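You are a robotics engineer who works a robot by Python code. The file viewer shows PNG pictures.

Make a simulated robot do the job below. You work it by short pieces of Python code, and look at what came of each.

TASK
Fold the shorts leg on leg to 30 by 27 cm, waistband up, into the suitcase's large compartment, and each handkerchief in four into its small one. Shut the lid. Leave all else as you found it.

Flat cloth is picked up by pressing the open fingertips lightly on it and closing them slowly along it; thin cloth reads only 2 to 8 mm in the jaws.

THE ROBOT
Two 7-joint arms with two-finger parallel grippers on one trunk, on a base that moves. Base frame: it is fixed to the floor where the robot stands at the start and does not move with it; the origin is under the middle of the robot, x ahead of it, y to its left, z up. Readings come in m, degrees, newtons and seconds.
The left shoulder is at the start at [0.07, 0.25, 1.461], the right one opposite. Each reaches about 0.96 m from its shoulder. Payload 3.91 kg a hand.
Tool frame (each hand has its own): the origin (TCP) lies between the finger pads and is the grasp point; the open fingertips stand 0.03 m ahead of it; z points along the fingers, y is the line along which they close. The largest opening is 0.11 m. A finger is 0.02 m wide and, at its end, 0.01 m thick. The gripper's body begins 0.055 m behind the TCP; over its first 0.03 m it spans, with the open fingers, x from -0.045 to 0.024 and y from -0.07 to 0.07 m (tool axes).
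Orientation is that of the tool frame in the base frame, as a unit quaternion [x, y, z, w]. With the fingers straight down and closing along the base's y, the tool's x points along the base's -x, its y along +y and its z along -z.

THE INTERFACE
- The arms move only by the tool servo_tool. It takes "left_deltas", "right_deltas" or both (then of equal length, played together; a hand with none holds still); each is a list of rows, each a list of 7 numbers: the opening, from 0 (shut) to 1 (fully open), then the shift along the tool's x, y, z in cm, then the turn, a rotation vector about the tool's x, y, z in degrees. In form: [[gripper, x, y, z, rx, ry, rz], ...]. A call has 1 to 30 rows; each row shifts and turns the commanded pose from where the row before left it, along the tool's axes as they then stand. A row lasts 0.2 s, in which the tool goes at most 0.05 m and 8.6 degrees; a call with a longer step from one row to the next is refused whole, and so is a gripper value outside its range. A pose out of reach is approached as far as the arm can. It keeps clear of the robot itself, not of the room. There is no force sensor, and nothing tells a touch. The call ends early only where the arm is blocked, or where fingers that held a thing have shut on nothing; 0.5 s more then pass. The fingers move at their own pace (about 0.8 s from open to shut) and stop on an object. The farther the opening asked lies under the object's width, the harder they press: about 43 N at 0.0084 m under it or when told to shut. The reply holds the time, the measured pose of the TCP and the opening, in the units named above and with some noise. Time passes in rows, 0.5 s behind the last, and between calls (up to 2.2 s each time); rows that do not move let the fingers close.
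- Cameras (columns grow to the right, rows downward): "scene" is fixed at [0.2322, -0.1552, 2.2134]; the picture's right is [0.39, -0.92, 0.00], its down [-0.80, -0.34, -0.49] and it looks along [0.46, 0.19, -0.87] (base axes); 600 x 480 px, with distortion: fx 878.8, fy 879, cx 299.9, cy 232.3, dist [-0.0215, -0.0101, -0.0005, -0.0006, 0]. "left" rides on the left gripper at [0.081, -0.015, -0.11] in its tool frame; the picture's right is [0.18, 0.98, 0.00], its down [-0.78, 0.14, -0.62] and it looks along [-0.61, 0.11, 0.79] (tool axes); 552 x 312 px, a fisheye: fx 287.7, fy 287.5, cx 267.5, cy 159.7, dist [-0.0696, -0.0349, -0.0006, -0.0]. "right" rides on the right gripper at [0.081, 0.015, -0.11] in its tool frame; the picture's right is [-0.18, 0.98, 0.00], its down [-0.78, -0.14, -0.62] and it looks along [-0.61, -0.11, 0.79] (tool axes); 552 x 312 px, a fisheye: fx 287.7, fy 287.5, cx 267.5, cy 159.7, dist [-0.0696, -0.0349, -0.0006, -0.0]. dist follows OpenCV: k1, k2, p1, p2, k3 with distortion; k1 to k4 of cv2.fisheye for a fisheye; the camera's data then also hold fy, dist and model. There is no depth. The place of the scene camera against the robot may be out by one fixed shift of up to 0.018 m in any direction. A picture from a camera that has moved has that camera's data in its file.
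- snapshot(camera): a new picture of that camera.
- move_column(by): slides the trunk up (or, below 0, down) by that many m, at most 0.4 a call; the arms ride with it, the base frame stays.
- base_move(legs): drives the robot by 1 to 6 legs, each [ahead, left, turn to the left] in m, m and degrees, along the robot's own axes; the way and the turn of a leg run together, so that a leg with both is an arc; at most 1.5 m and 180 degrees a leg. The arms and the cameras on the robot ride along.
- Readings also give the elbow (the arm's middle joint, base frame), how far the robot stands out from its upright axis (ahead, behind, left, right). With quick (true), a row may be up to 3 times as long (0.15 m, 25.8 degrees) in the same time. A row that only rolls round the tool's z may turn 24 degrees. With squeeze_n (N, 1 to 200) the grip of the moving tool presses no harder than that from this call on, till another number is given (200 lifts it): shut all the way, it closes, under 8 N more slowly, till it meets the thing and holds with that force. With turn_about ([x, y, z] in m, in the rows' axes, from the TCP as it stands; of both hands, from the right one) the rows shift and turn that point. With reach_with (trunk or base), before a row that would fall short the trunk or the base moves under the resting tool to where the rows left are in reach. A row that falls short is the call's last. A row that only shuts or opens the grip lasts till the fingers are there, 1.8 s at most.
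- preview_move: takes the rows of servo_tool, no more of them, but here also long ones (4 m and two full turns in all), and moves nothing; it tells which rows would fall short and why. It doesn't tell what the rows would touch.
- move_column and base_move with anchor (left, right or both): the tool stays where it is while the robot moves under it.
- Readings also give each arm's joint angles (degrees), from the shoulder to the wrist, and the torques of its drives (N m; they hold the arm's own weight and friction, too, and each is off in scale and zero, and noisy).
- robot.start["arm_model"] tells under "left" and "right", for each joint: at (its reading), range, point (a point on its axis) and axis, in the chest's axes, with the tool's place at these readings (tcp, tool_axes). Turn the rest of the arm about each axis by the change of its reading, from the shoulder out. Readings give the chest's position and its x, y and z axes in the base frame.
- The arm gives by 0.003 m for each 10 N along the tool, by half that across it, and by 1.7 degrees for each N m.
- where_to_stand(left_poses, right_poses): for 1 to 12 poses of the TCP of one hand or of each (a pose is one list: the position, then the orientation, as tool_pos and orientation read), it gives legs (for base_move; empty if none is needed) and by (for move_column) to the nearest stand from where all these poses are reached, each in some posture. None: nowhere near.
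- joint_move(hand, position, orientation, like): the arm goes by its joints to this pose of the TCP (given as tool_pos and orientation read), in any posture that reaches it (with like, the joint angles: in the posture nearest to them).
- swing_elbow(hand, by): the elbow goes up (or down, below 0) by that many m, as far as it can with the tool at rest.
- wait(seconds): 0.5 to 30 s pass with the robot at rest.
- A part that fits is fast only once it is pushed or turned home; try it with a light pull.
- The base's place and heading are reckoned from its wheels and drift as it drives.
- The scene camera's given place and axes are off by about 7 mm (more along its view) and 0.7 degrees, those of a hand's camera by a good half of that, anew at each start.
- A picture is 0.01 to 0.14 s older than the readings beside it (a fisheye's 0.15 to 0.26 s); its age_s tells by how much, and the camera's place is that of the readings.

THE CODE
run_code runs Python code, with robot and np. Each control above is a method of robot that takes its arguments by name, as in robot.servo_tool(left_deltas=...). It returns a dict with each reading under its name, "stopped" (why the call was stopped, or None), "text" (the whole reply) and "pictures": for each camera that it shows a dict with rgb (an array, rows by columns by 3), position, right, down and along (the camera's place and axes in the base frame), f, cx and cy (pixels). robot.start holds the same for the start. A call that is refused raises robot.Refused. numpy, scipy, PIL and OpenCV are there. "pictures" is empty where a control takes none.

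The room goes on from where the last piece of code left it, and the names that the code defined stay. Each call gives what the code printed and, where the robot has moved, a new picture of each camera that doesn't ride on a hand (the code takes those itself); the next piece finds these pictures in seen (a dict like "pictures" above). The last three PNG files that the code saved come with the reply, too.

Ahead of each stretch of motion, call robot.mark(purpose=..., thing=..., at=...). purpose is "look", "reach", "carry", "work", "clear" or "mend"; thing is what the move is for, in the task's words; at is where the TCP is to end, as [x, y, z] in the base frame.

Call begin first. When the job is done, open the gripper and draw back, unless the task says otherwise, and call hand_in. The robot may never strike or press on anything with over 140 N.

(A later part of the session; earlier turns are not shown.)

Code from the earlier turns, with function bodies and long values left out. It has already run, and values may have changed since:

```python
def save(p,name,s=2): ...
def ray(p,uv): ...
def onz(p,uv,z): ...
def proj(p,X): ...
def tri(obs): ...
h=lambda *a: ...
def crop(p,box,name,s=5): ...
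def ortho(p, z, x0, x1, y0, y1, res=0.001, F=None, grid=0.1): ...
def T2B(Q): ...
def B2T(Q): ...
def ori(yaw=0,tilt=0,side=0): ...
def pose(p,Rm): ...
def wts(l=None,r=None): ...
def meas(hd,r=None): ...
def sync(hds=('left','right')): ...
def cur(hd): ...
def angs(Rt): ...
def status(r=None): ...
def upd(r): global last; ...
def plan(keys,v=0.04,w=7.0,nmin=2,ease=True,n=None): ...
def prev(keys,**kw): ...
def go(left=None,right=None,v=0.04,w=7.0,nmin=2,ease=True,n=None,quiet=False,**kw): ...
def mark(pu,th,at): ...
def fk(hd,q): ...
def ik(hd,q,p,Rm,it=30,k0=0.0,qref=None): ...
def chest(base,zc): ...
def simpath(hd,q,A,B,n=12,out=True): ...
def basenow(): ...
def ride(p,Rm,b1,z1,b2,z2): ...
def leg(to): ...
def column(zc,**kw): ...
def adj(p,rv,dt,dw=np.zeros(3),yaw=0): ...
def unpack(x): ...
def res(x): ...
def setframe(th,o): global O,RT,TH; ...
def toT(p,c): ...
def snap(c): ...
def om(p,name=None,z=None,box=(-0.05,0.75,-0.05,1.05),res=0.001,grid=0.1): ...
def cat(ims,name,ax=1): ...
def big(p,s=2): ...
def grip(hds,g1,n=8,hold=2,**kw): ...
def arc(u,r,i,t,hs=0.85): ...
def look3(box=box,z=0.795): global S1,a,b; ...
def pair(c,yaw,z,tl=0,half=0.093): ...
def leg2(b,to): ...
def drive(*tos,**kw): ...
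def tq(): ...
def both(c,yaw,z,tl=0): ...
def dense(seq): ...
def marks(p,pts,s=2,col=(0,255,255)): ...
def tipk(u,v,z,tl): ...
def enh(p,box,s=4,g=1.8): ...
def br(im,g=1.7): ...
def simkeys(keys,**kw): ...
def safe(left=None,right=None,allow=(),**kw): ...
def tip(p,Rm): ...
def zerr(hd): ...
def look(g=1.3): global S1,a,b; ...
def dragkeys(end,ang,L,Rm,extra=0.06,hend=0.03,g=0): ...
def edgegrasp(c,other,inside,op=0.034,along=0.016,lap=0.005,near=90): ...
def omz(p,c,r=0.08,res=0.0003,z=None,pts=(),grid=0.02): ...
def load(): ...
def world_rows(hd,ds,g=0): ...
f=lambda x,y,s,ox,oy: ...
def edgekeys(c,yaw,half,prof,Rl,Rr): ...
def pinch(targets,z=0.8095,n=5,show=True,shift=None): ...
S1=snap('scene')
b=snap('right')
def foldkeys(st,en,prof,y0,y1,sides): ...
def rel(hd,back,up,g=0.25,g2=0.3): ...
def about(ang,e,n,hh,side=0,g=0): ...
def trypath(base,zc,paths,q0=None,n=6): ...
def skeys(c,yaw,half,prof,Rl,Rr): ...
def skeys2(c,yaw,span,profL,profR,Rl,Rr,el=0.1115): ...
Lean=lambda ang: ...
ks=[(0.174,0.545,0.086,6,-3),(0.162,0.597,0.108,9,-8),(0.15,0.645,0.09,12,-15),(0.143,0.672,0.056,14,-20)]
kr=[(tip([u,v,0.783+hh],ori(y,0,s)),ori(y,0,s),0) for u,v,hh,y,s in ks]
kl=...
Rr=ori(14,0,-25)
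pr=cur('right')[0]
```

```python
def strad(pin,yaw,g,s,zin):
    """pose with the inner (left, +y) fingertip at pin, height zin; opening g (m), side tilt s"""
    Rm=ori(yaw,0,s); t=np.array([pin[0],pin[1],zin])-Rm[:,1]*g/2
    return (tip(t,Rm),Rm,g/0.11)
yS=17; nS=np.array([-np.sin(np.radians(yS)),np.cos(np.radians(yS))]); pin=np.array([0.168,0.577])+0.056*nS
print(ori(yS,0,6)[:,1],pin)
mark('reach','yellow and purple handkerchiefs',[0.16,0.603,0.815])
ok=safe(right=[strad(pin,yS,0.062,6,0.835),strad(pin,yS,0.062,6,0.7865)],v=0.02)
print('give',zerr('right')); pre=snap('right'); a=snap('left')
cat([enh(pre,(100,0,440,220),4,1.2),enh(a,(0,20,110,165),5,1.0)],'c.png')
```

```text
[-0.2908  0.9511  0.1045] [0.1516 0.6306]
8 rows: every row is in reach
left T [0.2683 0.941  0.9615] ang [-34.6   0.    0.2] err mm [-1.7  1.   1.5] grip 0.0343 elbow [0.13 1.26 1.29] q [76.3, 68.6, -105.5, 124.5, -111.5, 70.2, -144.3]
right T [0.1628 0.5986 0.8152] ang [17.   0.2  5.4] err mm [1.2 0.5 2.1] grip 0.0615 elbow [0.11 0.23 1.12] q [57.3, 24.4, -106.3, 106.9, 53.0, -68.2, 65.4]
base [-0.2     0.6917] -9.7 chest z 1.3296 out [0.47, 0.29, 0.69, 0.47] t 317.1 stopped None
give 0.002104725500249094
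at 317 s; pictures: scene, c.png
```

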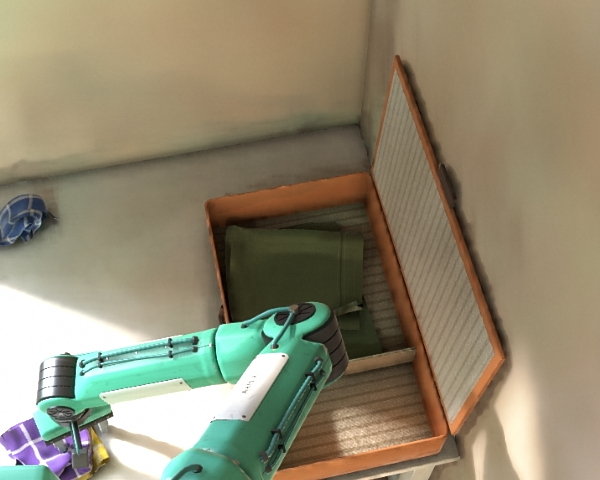

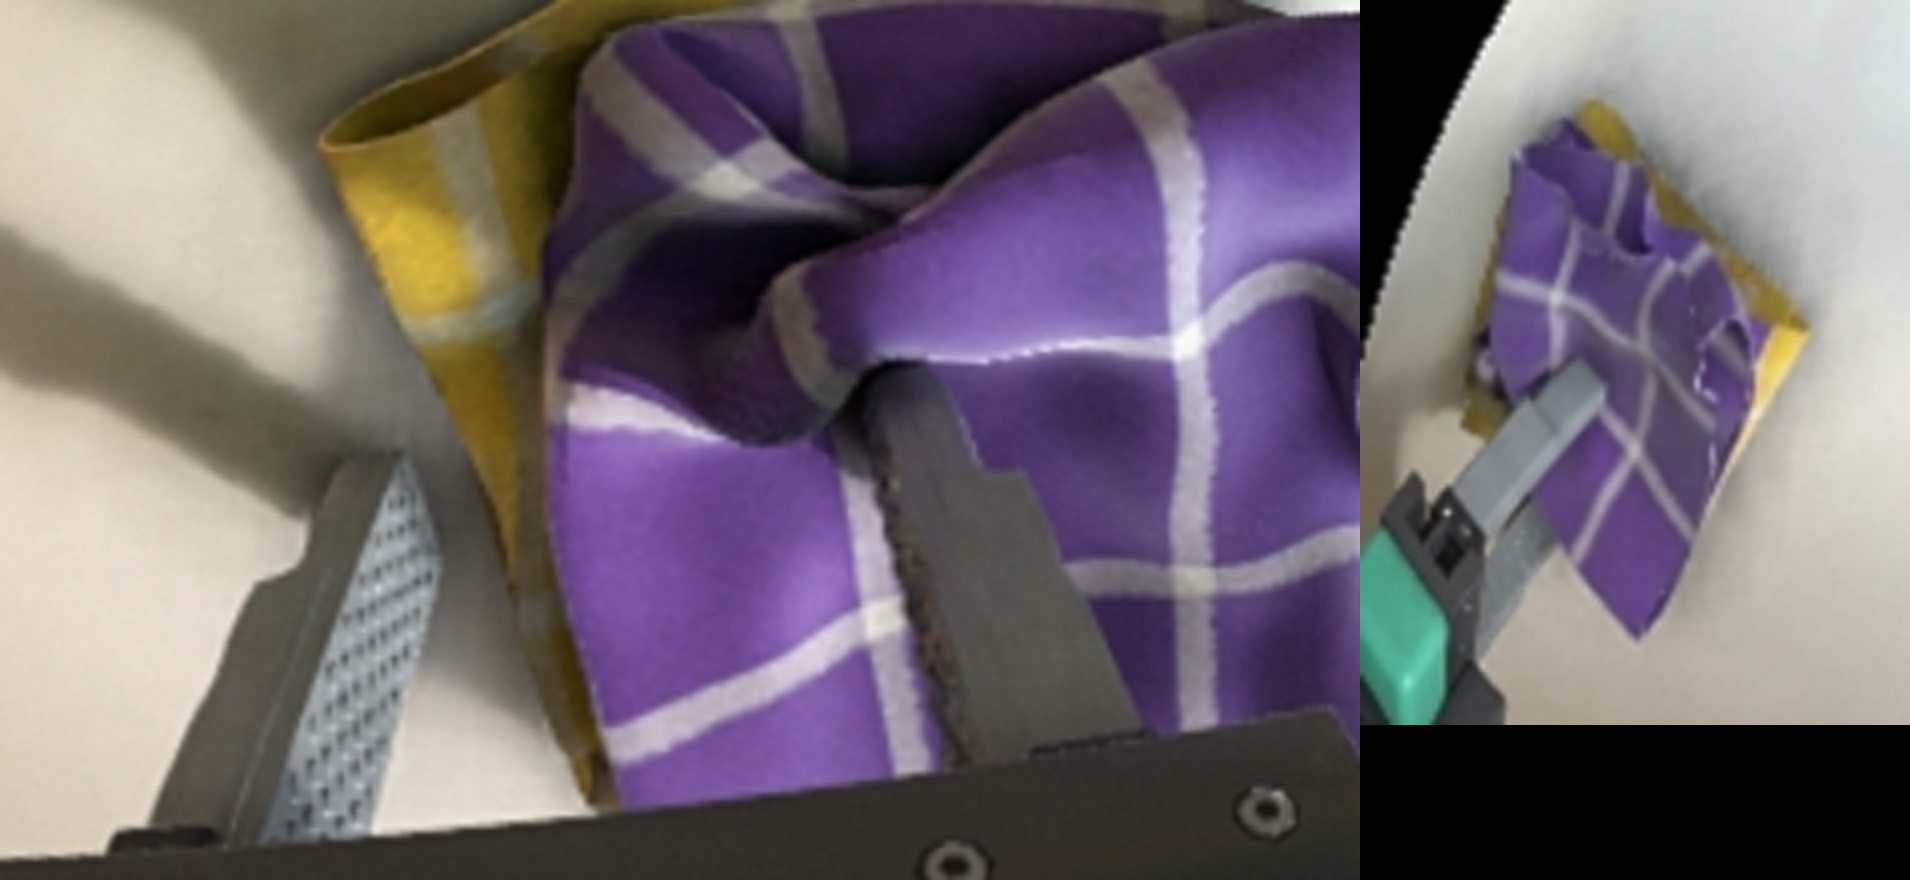

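```python
go(right=[strad(pin,yS,0.062,4,0.784)],n=2,ease=False)
ks=[strad(pin,yS,g,s,0.784) for g,s in [(0.05,4.7),(0.04,5.7),(0.03,7),(0.018,10)]]
pz=ks[-1]; ks.append((pz[0],pz[1],0))
go(right=ks,n=8,ease=False)
post=snap('right'); a=snap('left')
cat([enh(post,(100,0,440,220),4,1.2),enh(a,(0,20,110,165),5,1.0)],'c.png')
```

```text
left T [0.2682 0.9412 0.9617] ang [-34.6   0.    0.2] err mm [-1.8  1.2  1.7] grip 0.0343 elbow [0.13 1.26 1.29] q [76.1, 68.5, -105.6, 124.4, -111.6, 70.0, -144.2]
right T [0.1627 0.5995 0.8138] ang [16.9  0.2  3.6] err mm [1.4 0.6 2. ] grip 0.0615 elbow [0.11 0.24 1.13] q [57.8, 23.3, -107.4, 106.5, 52.2, -69.3, 67.0]
base [-0.2001  0.6917] -9.7 chest z 1.3313 out [0.47, 0.29, 0.69, 0.46] t 317.7 stopped None
left T [0.2682 0.941  0.9617] ang [-34.6   0.    0.2] err mm [-1.8  1.   1.7] grip 0.0343 elbow [0.13 1.26 1.29] q [76.1, 68.5, -105.6, 124.4, -111.6, 70.0, -144.3]
right T [0.1584 0.6174 0.816 ] ang [16.9  0.6 10.1] err mm [2.7 0.3 4. ] grip 0.0073 elbow [0.1  0.24 1.12] q [56.2, 24.0, -105.4, 106.4, 54.2, -64.5, 64.6]
base [-0.2     0.6917] -9.7 chest z 1.3311 out [0.47, 0.29, 0.69, 0.47] t 319.7 stopped None
at 320 s; pictures: scene, c.png
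```

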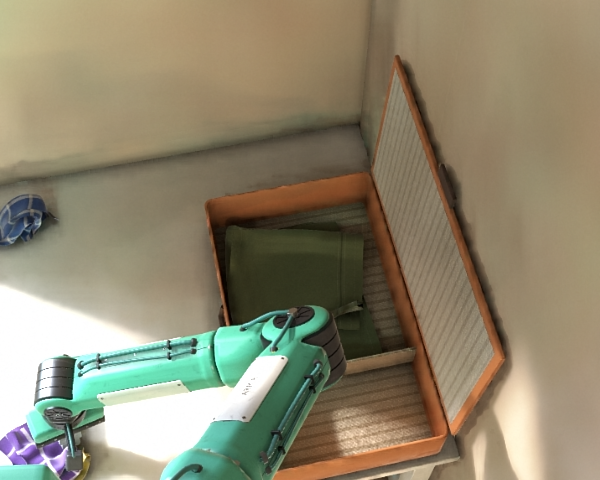

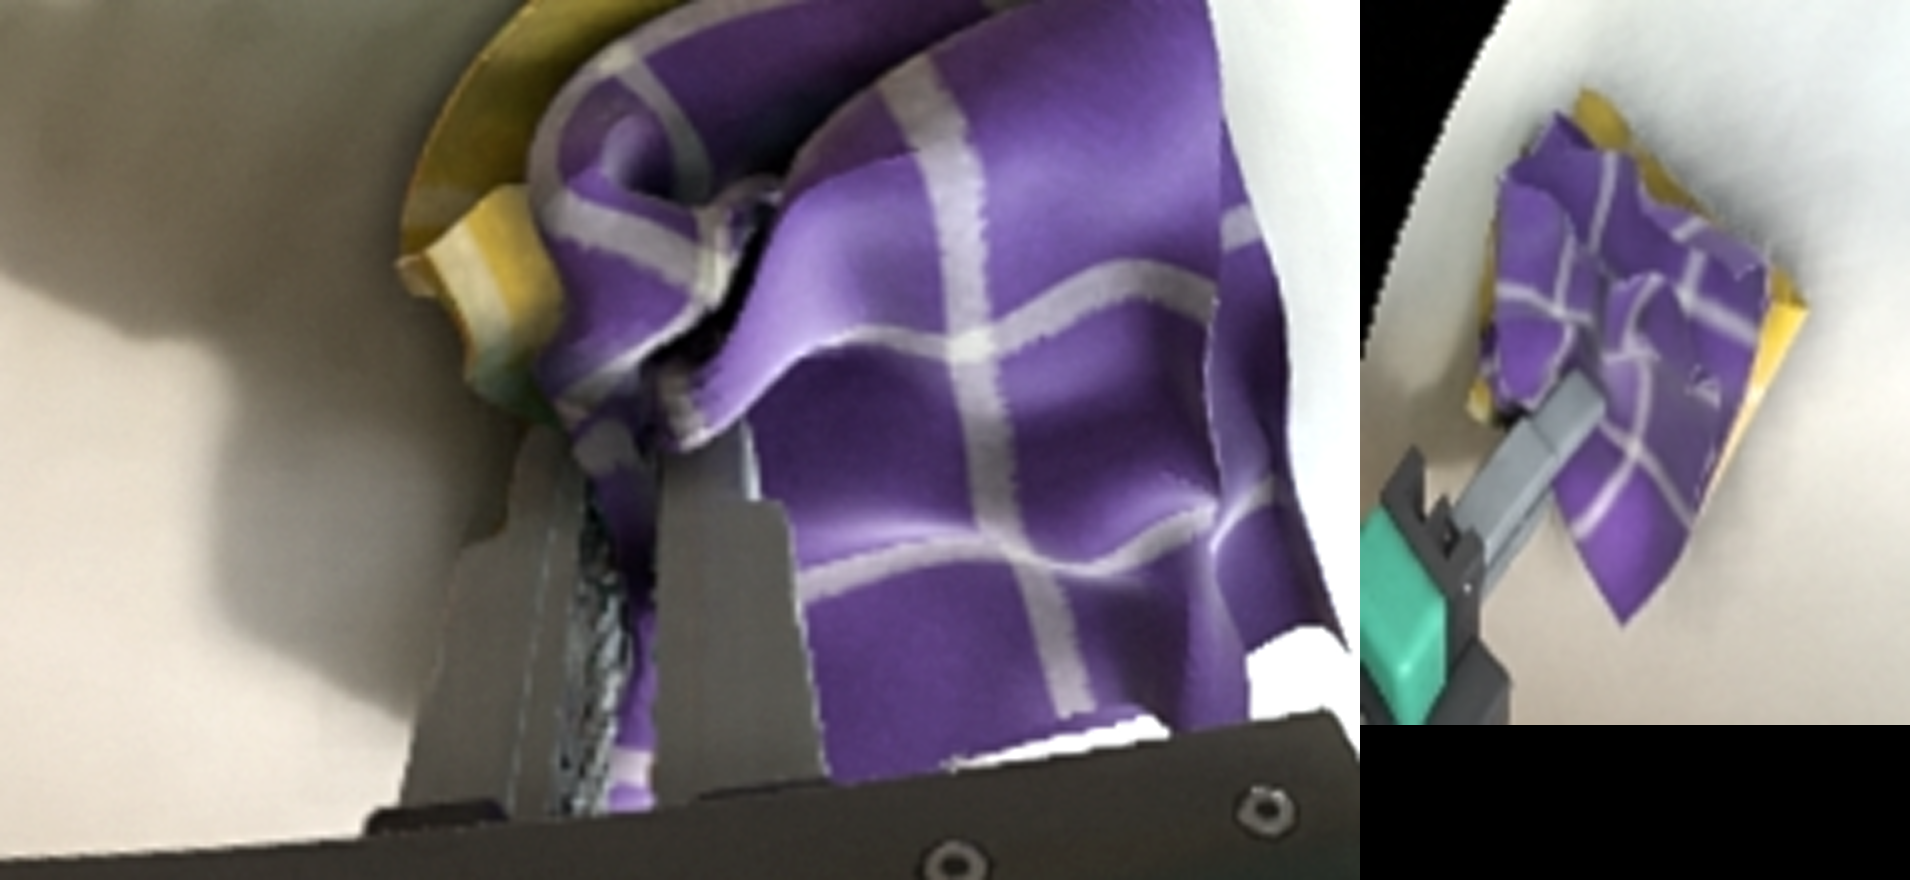

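```python
mark('carry','yellow and purple handkerchiefs',[0.096,0.215,0.83])
p0,R0_,_=cur('right')
ok=safe(right=[(p0+[0,0.002,0.02],R0_,0),(p0+[-0.002,0.008,0.045],R0_,0)],v=0.015)
look(1.1)
cat([enh(b,(100,0,440,220),3,1.2),enh(a,(0,20,110,165),4,1.0),enh(S1,(0,390,110,480),4,1.0)],'c.png')
```

```text
5 rows: every row is in reach
left T [0.2686 0.9411 0.9617] ang [-34.6   0.    0.2] err mm [-1.4  1.1  1.7] grip 0.0343 elbow [0.13 1.26 1.29] q [76.2, 68.6, -105.6, 124.5, -111.6, 70.0, -144.2]
right T [0.1545 0.6258 0.856 ] ang [16.9  0.3 10. ] err mm [ 0.7  0.7 -1. ] grip 0.0032 elbow [0.11 0.24 1.14] q [59.0, 23.8, -104.2, 111.3, 56.4, -68.5, 67.6]
base [-0.2     0.6917] -9.7 chest z 1.3311 out [0.47, 0.29, 0.69, 0.46] t 320.9 stopped None
at 321 s; pictures: scene, a.png, c.png
```

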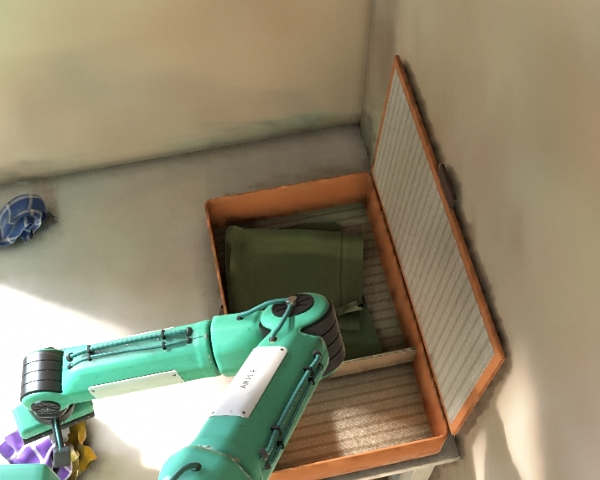

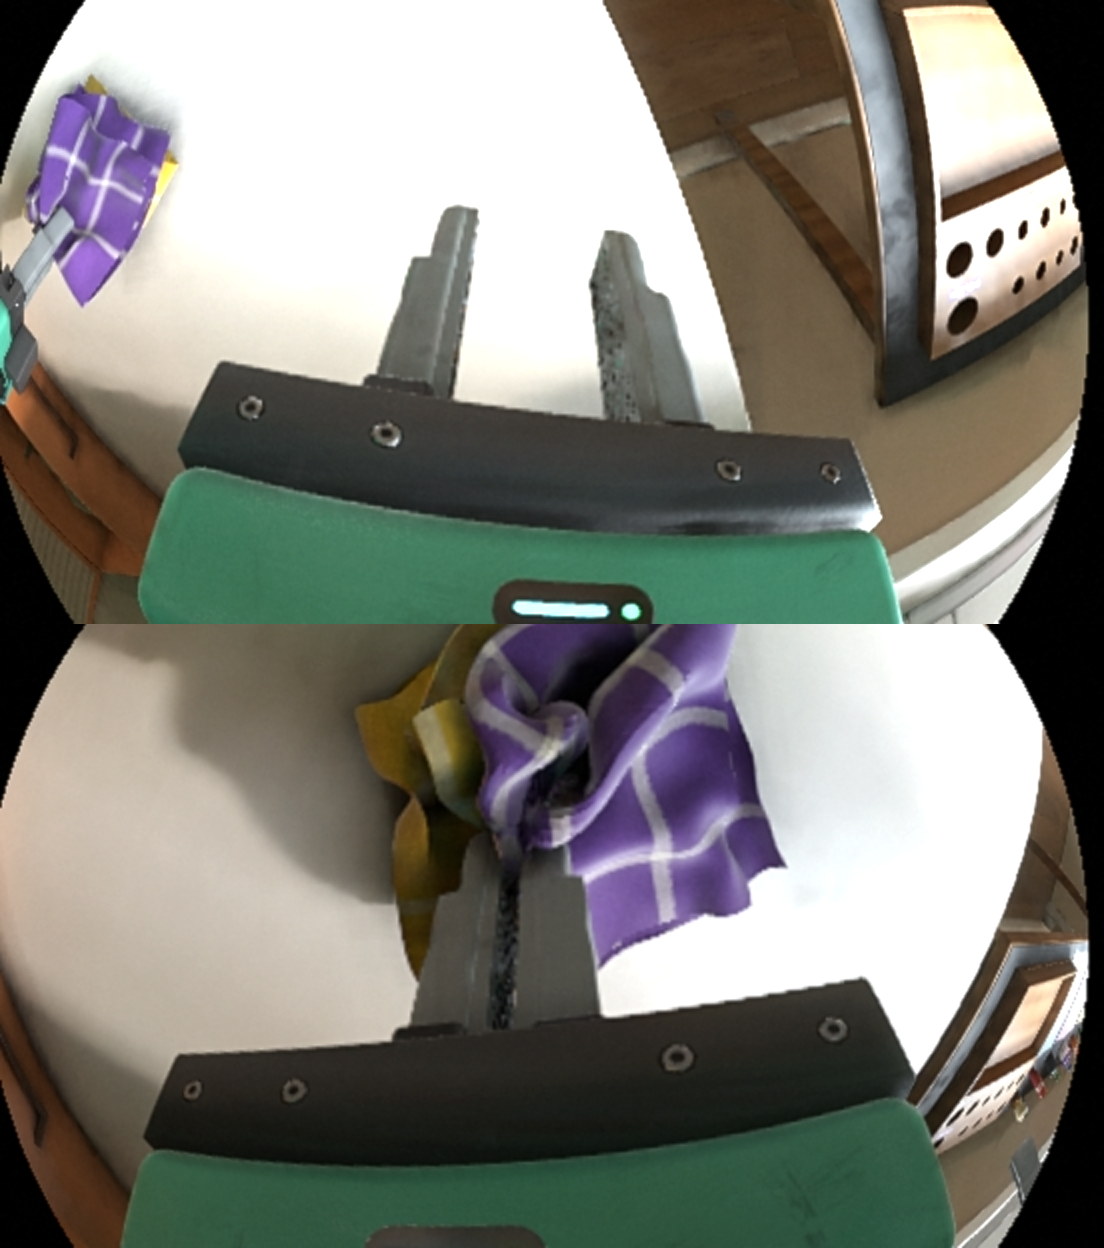

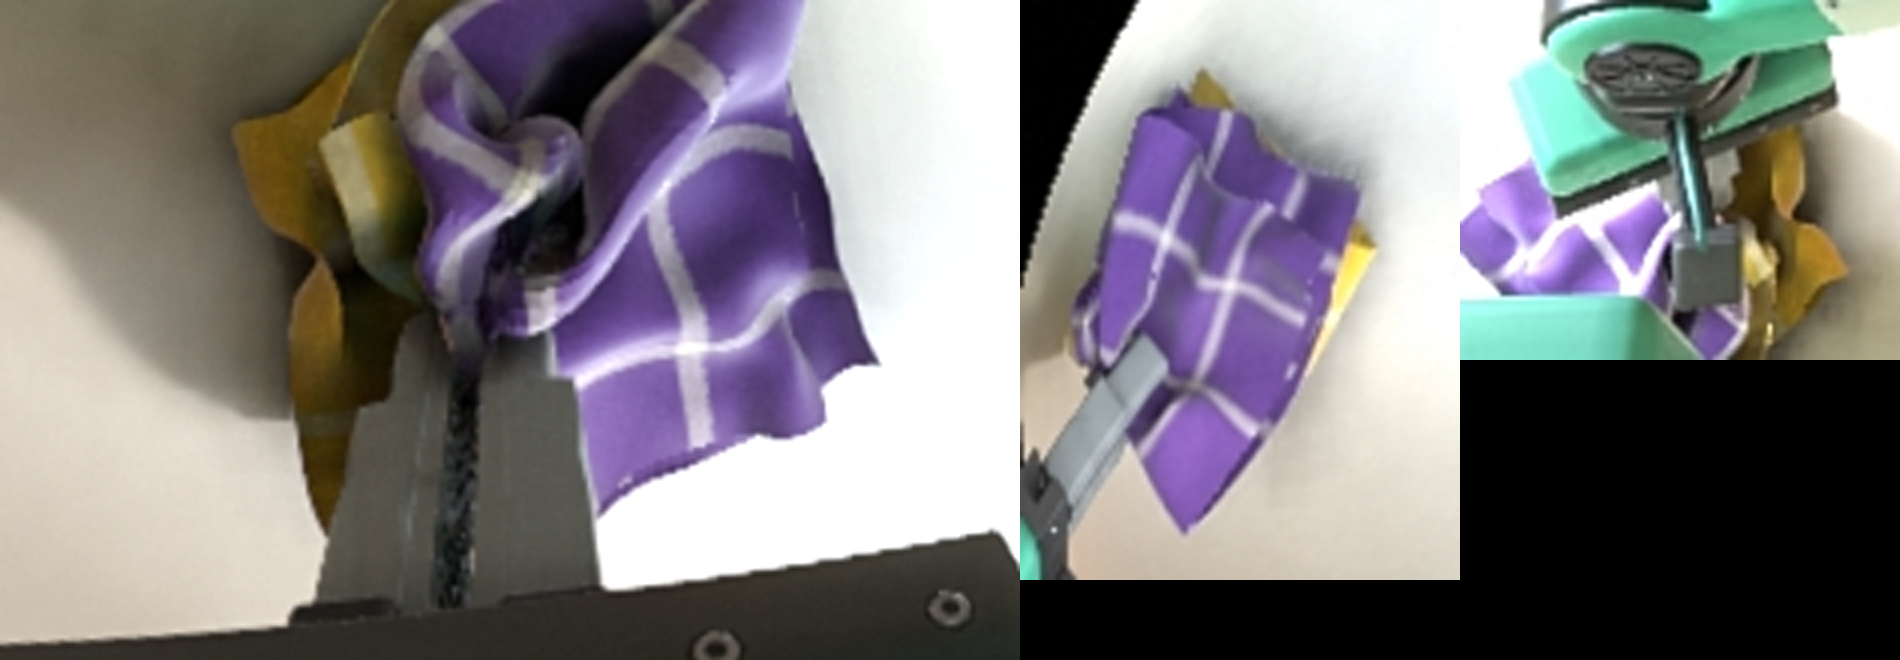

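```python
mark('mend','yellow and purple handkerchiefs',[0.16,0.60,0.83])
Rr=ori(17,0,25)
ok=safe(right=[(tip([0.156,0.622,0.81],ori(17,0,18)),ori(17,0,18),0),(tip([0.159,0.615,0.798],Rr),Rr,0)],v=0.015)
pr=cur('right')[0]
ok=safe(right=[(pr+[0.003,-0.012,0.003],Rr,0.35),(pr+[0.006,-0.025,0.03],ori(17,0,18),0.5),(np.array([0.15,0.605,0.905]),ori(17,0,4),0.7)],v=0.02)
look(1.1)
cat([om(b,None,box=(0.02,0.28,0.52,0.78),res=0.00035,grid=0.02,z=0.80),enh(a,(0,20,110,165),5,1.0)],'c.png')
```

```text
5 rows: every row is in reach
left T [0.2685 0.9409 0.9616] ang [-34.6   0.    0.2] err mm [-1.5  0.9  1.6] grip 0.0343 elbow [0.13 1.26 1.29] q [76.1, 68.6, -105.6, 124.4, -111.6, 70.0, -144.2]
right T [0.1645 0.6027 0.8243] ang [17.   0.1 25. ] err mm [ 1.8 -0.2 -0.9] grip 0.0032 elbow [0.07 0.2  1.12] q [54.5, 31.4, -101.5, 105.6, 67.5, -51.8, 49.0]
base [-0.2     0.6917] -9.7 chest z 1.3312 out [0.47, 0.29, 0.69, 0.51] t 323.0 stopped None
7 rows: every row is in reach
left T [0.2684 0.9407 0.9617] ang [-34.6   0.    0.2] err mm [-1.6  0.7  1.7] grip 0.0343 elbow [0.13 1.26 1.29] q [76.2, 68.6, -105.6, 124.5, -111.6, 70.1, -144.2]
right T [0.1504 0.6049 0.904 ] ang [16.7  0.3  4.1] err mm [ 0.4 -0.1 -1. ] grip 0.0755 elbow [0.13 0.23 1.16] q [63.8, 24.9, -103.6, 118.2, 57.8, -77.0, 72.1]
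base [-0.2     0.6917] -9.7 chest z 1.3308 out [0.48, 0.29, 0.69, 0.47] t 324.9 stopped None
at 325 s; pictures: scene, a.png, c.png
```

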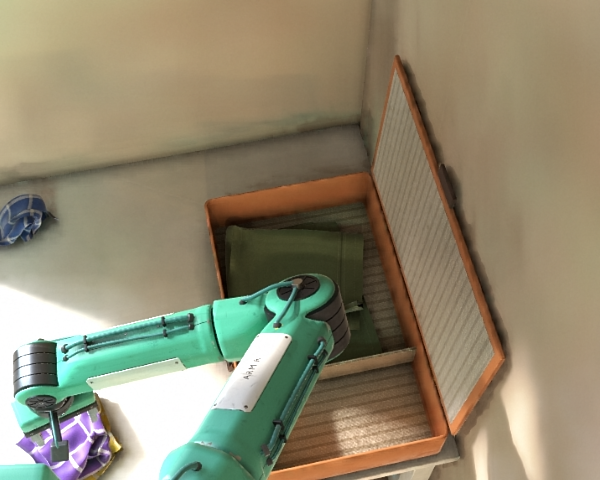

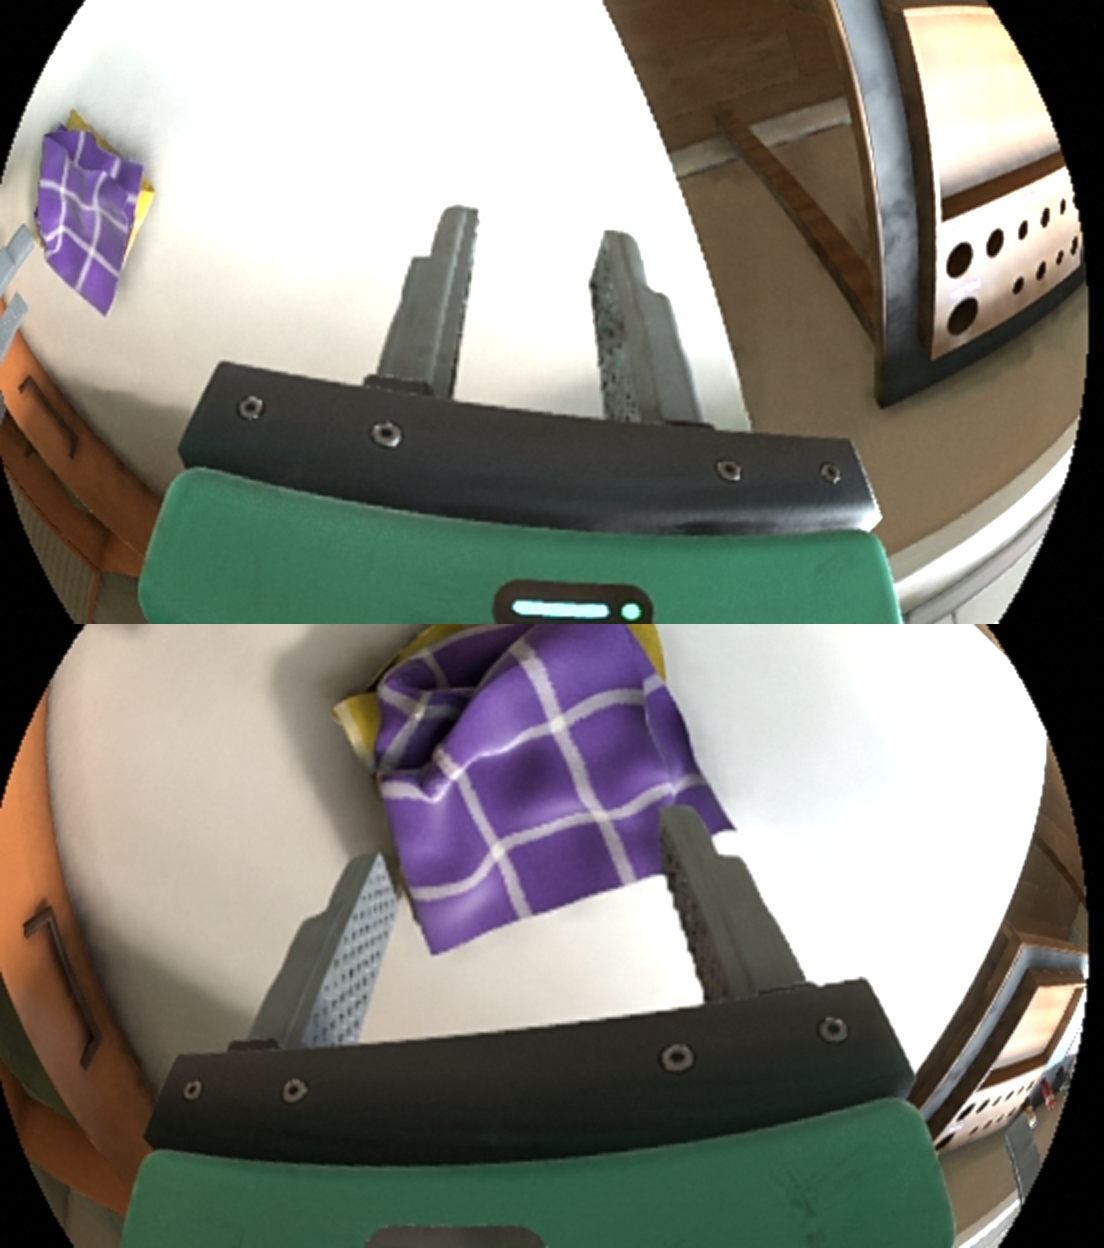

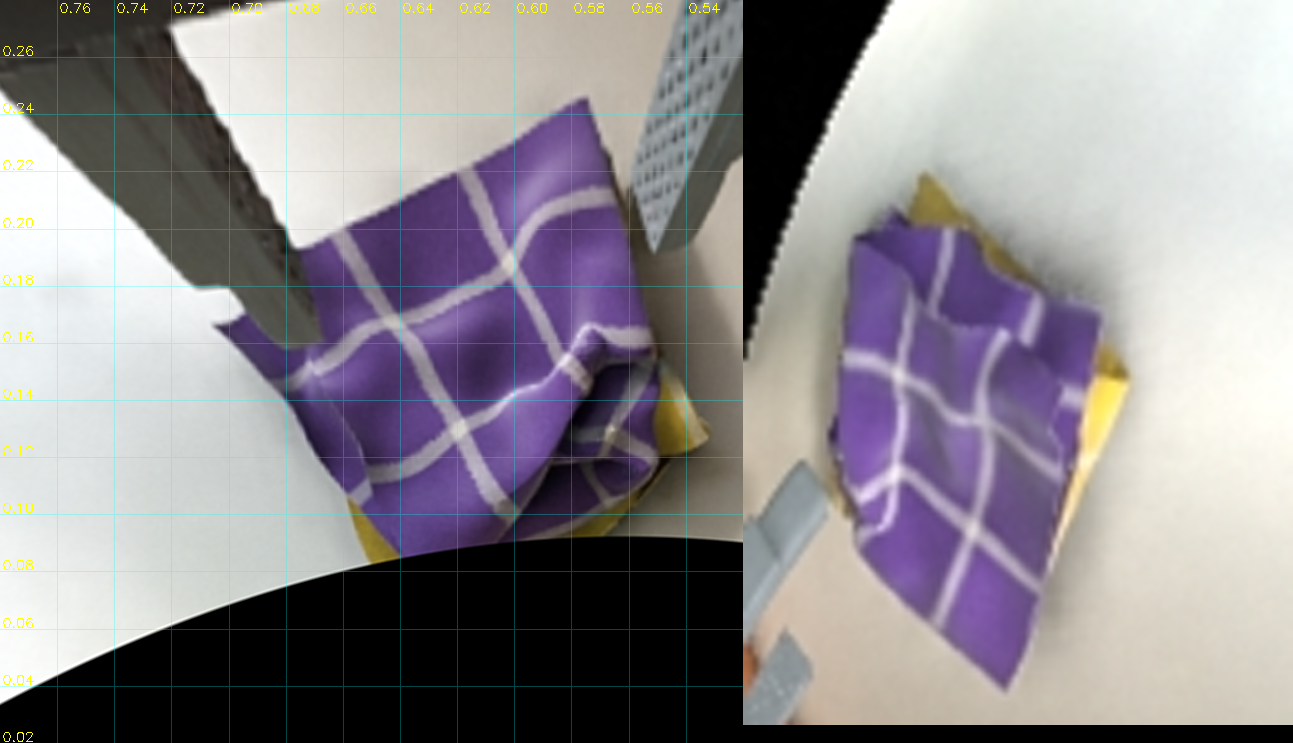

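```python
yS=21; nS=np.array([-np.sin(np.radians(yS)),np.cos(np.radians(yS))]); pin=np.array([0.181,0.549])+0.063*nS
mark('reach','yellow and purple handkerchiefs',[0.17,0.575,0.812])
ok=safe(right=[strad(pin,yS,0.07,1.2,0.835),strad(pin,yS,0.07,1.2,0.7805)],v=0.02)
print('give',zerr('right')); pre=snap('right'); a=snap('left')
cat([enh(pre,(100,0,440,220),4,1.2),enh(a,(0,20,110,165),5,1.0)],'c.png')
```

```text
7 rows: every row is in reach
left T [0.2678 0.9407 0.9613] ang [-34.6   0.    0.2] err mm [-2.2  0.7  1.3] grip 0.0343 elbow [0.13 1.26 1.29] q [76.2, 68.5, -105.6, 124.4, -111.6, 70.0, -144.3]
right T [0.1725 0.5746 0.8138] ang [20.9  0.3  1.8] err mm [ 1.3 -0.   4. ] grip 0.0698 elbow [0.11 0.23 1.14] q [59.5, 25.2, -108.5, 106.4, 53.0, -69.0, 61.4]
base [-0.2001  0.6916] -9.7 chest z 1.3309 out [0.47, 0.29, 0.69, 0.48] t 326.7 stopped None
give 0.004039564191672174
at 327 s; pictures: scene, c.png
```

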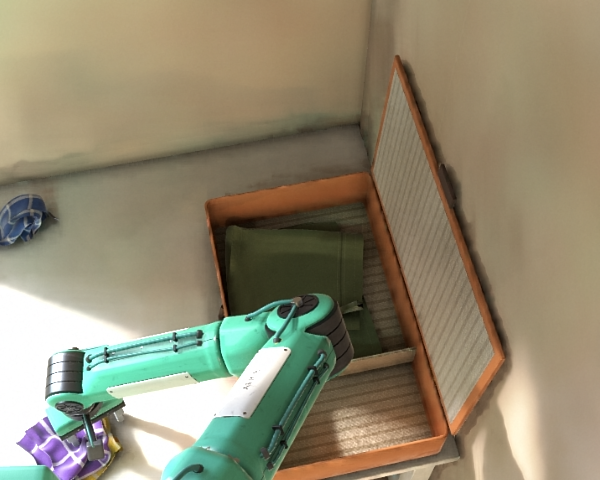

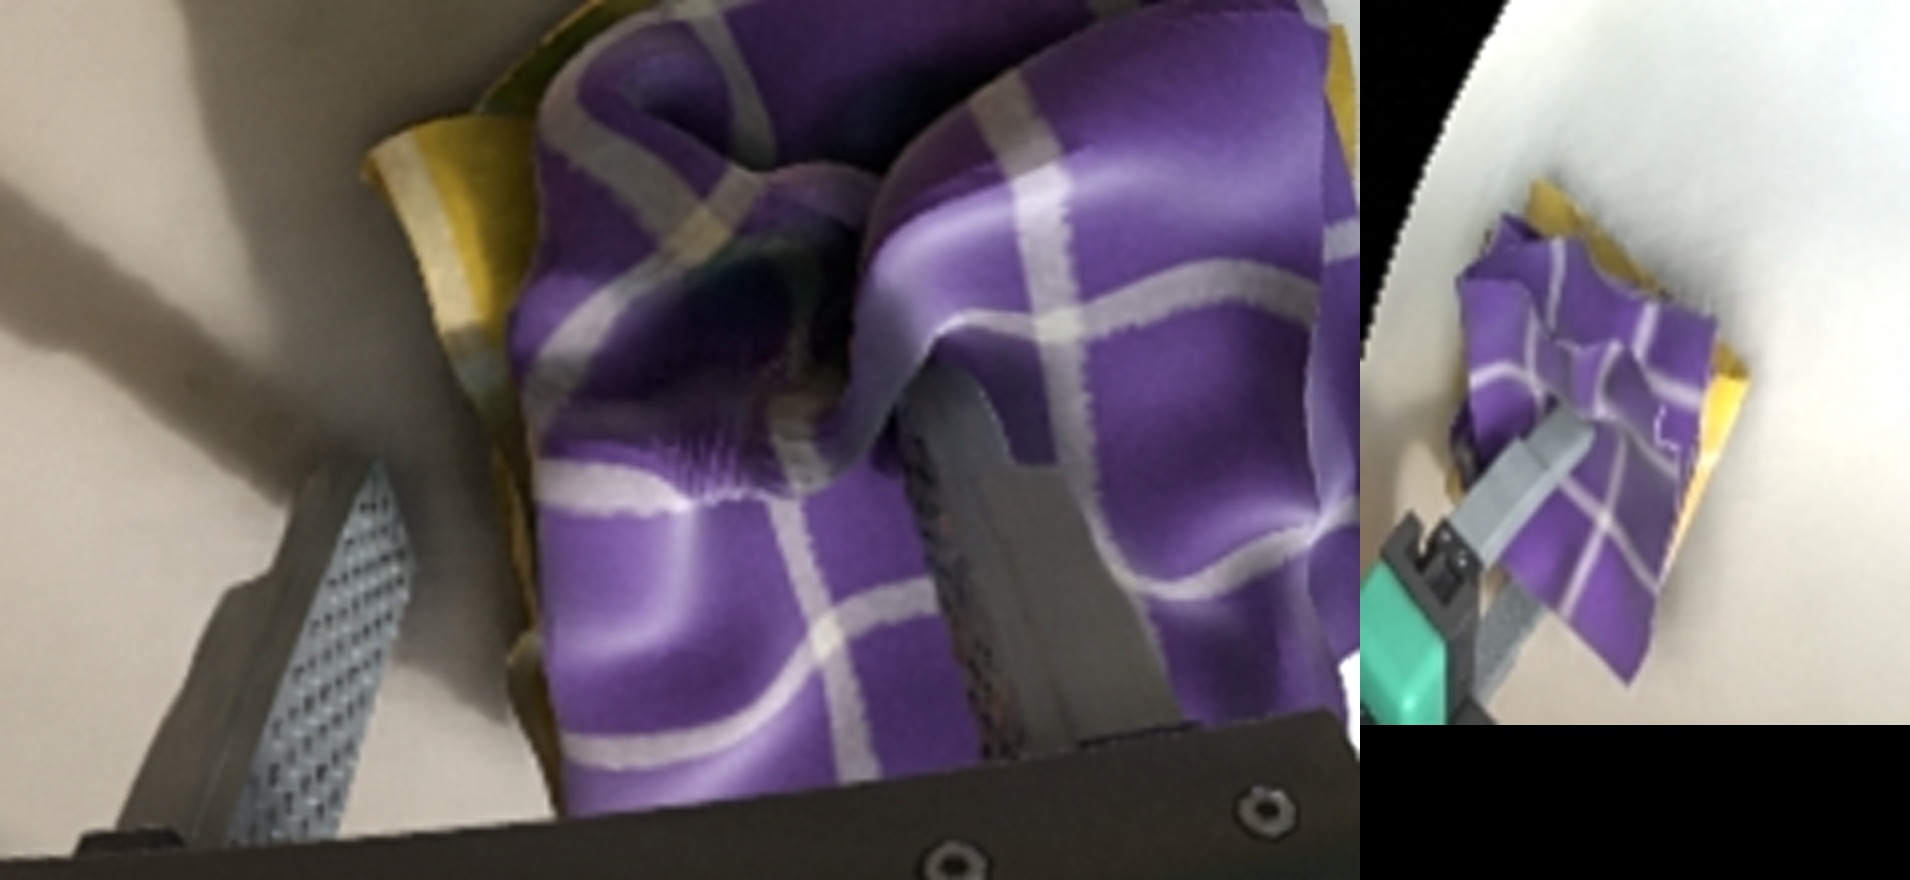

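```python
ks=[strad(pin,yS,g,s,0.7805) for g,s in [(0.055,1.6),(0.04,2.2),(0.025,3.2),(0.012,4)]]
pz=ks[-1]; ks.append((pz[0],pz[1],0))
go(right=ks,n=9,ease=False)
post=snap('right'); a=snap('left')
cat([enh(post,(100,0,440,220),4,1.2),enh(a,(0,20,110,165),5,1.0)],'c.png')
```

```text
left T [0.2682 0.941  0.9615] ang [-34.6   0.    0.2] err mm [-1.8  1.   1.5] grip 0.0343 elbow [0.13 1.26 1.29] q [76.2, 68.6, -105.6, 124.4, -111.6, 70.0, -144.3]
right T [0.1641 0.5998 0.8145] ang [20.7  0.2  3.7] err mm [ 2.8 -0.5  4.5] grip 0.0043 elbow [0.12 0.24 1.13] q [58.8, 22.9, -108.3, 106.2, 53.3, -68.7, 63.3]
base [-0.2     0.6917] -9.7 chest z 1.3312 out [0.47, 0.29, 0.69, 0.46] t 333.4 stopped None
at 333 s; pictures: scene, c.png
```

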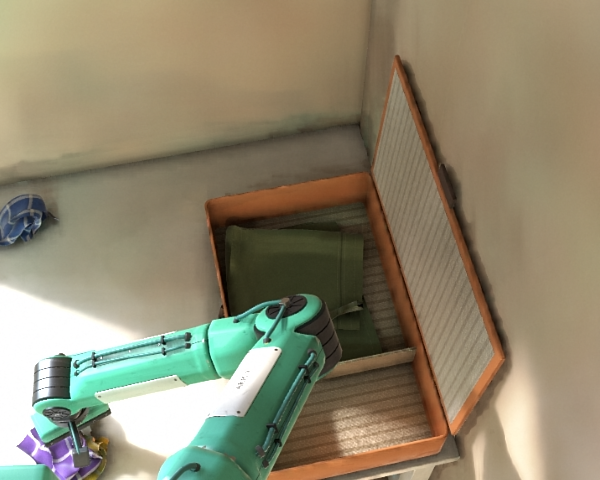

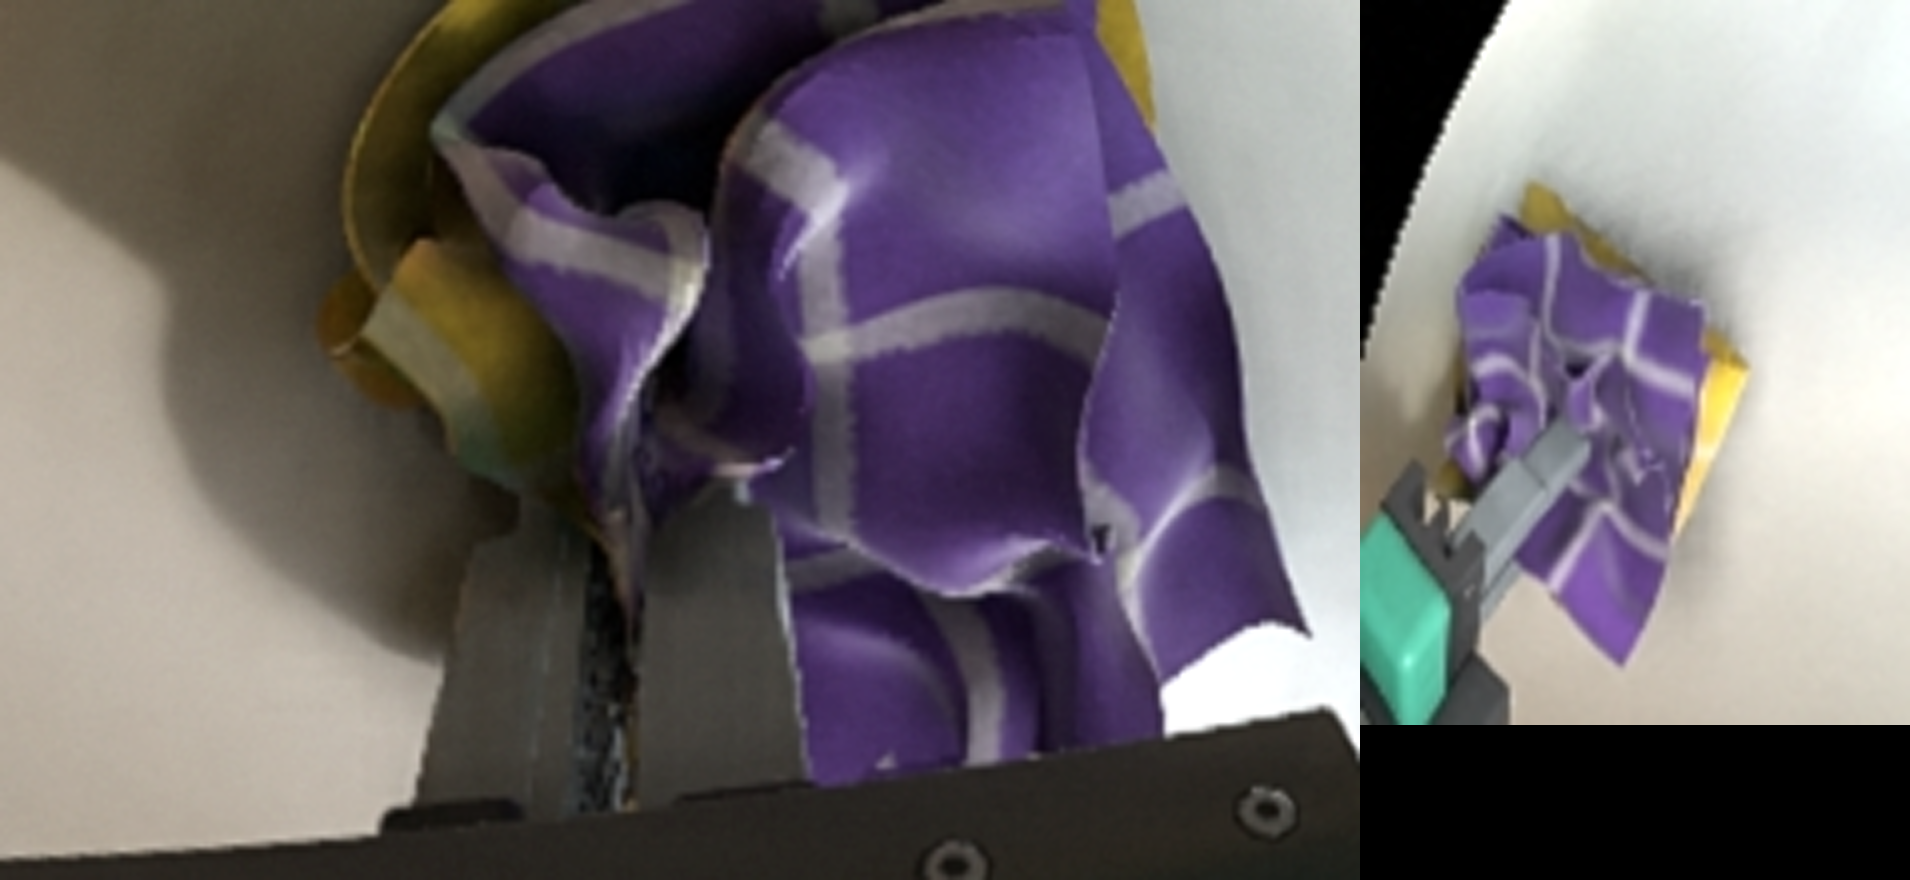

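```python
mark('carry','yellow and purple handkerchiefs',[0.096,0.215,0.83])
p0,R0_,_=cur('right')
ok=safe(right=[(p0+[0,0.002,0.02],R0_,0),(p0+[-0.004,0.012,0.055],R0_,0)],v=0.015)
look(1.1)
cat([enh(b,(100,0,440,220),3,1.2),enh(a,(0,20,110,165),4,1.0),enh(S1,(0,390,130,480),3,1.0)],'c.png')
```

```text
6 rows: every row is in reach
left T [0.2684 0.941  0.9615] ang [-34.6   0.    0.2] err mm [-1.6  1.   1.5] grip 0.0343 elbow [0.13 1.26 1.29] q [76.2, 68.6, -105.6, 124.5, -111.6, 70.1, -144.2]
right T [0.1581 0.6123 0.8638] ang [20.8 -0.2  3.8] err mm [ 0.8  0.1 -1.2] grip 0.0043 elbow [0.13 0.24 1.15] q [61.5, 22.6, -105.6, 112.0, 56.3, -74.1, 66.1]
base [-0.2     0.6917] -9.7 chest z 1.3311 out [0.48, 0.29, 0.69, 0.46] t 335.2 stopped None
at 335 s; pictures: scene, a.png, c.png
```

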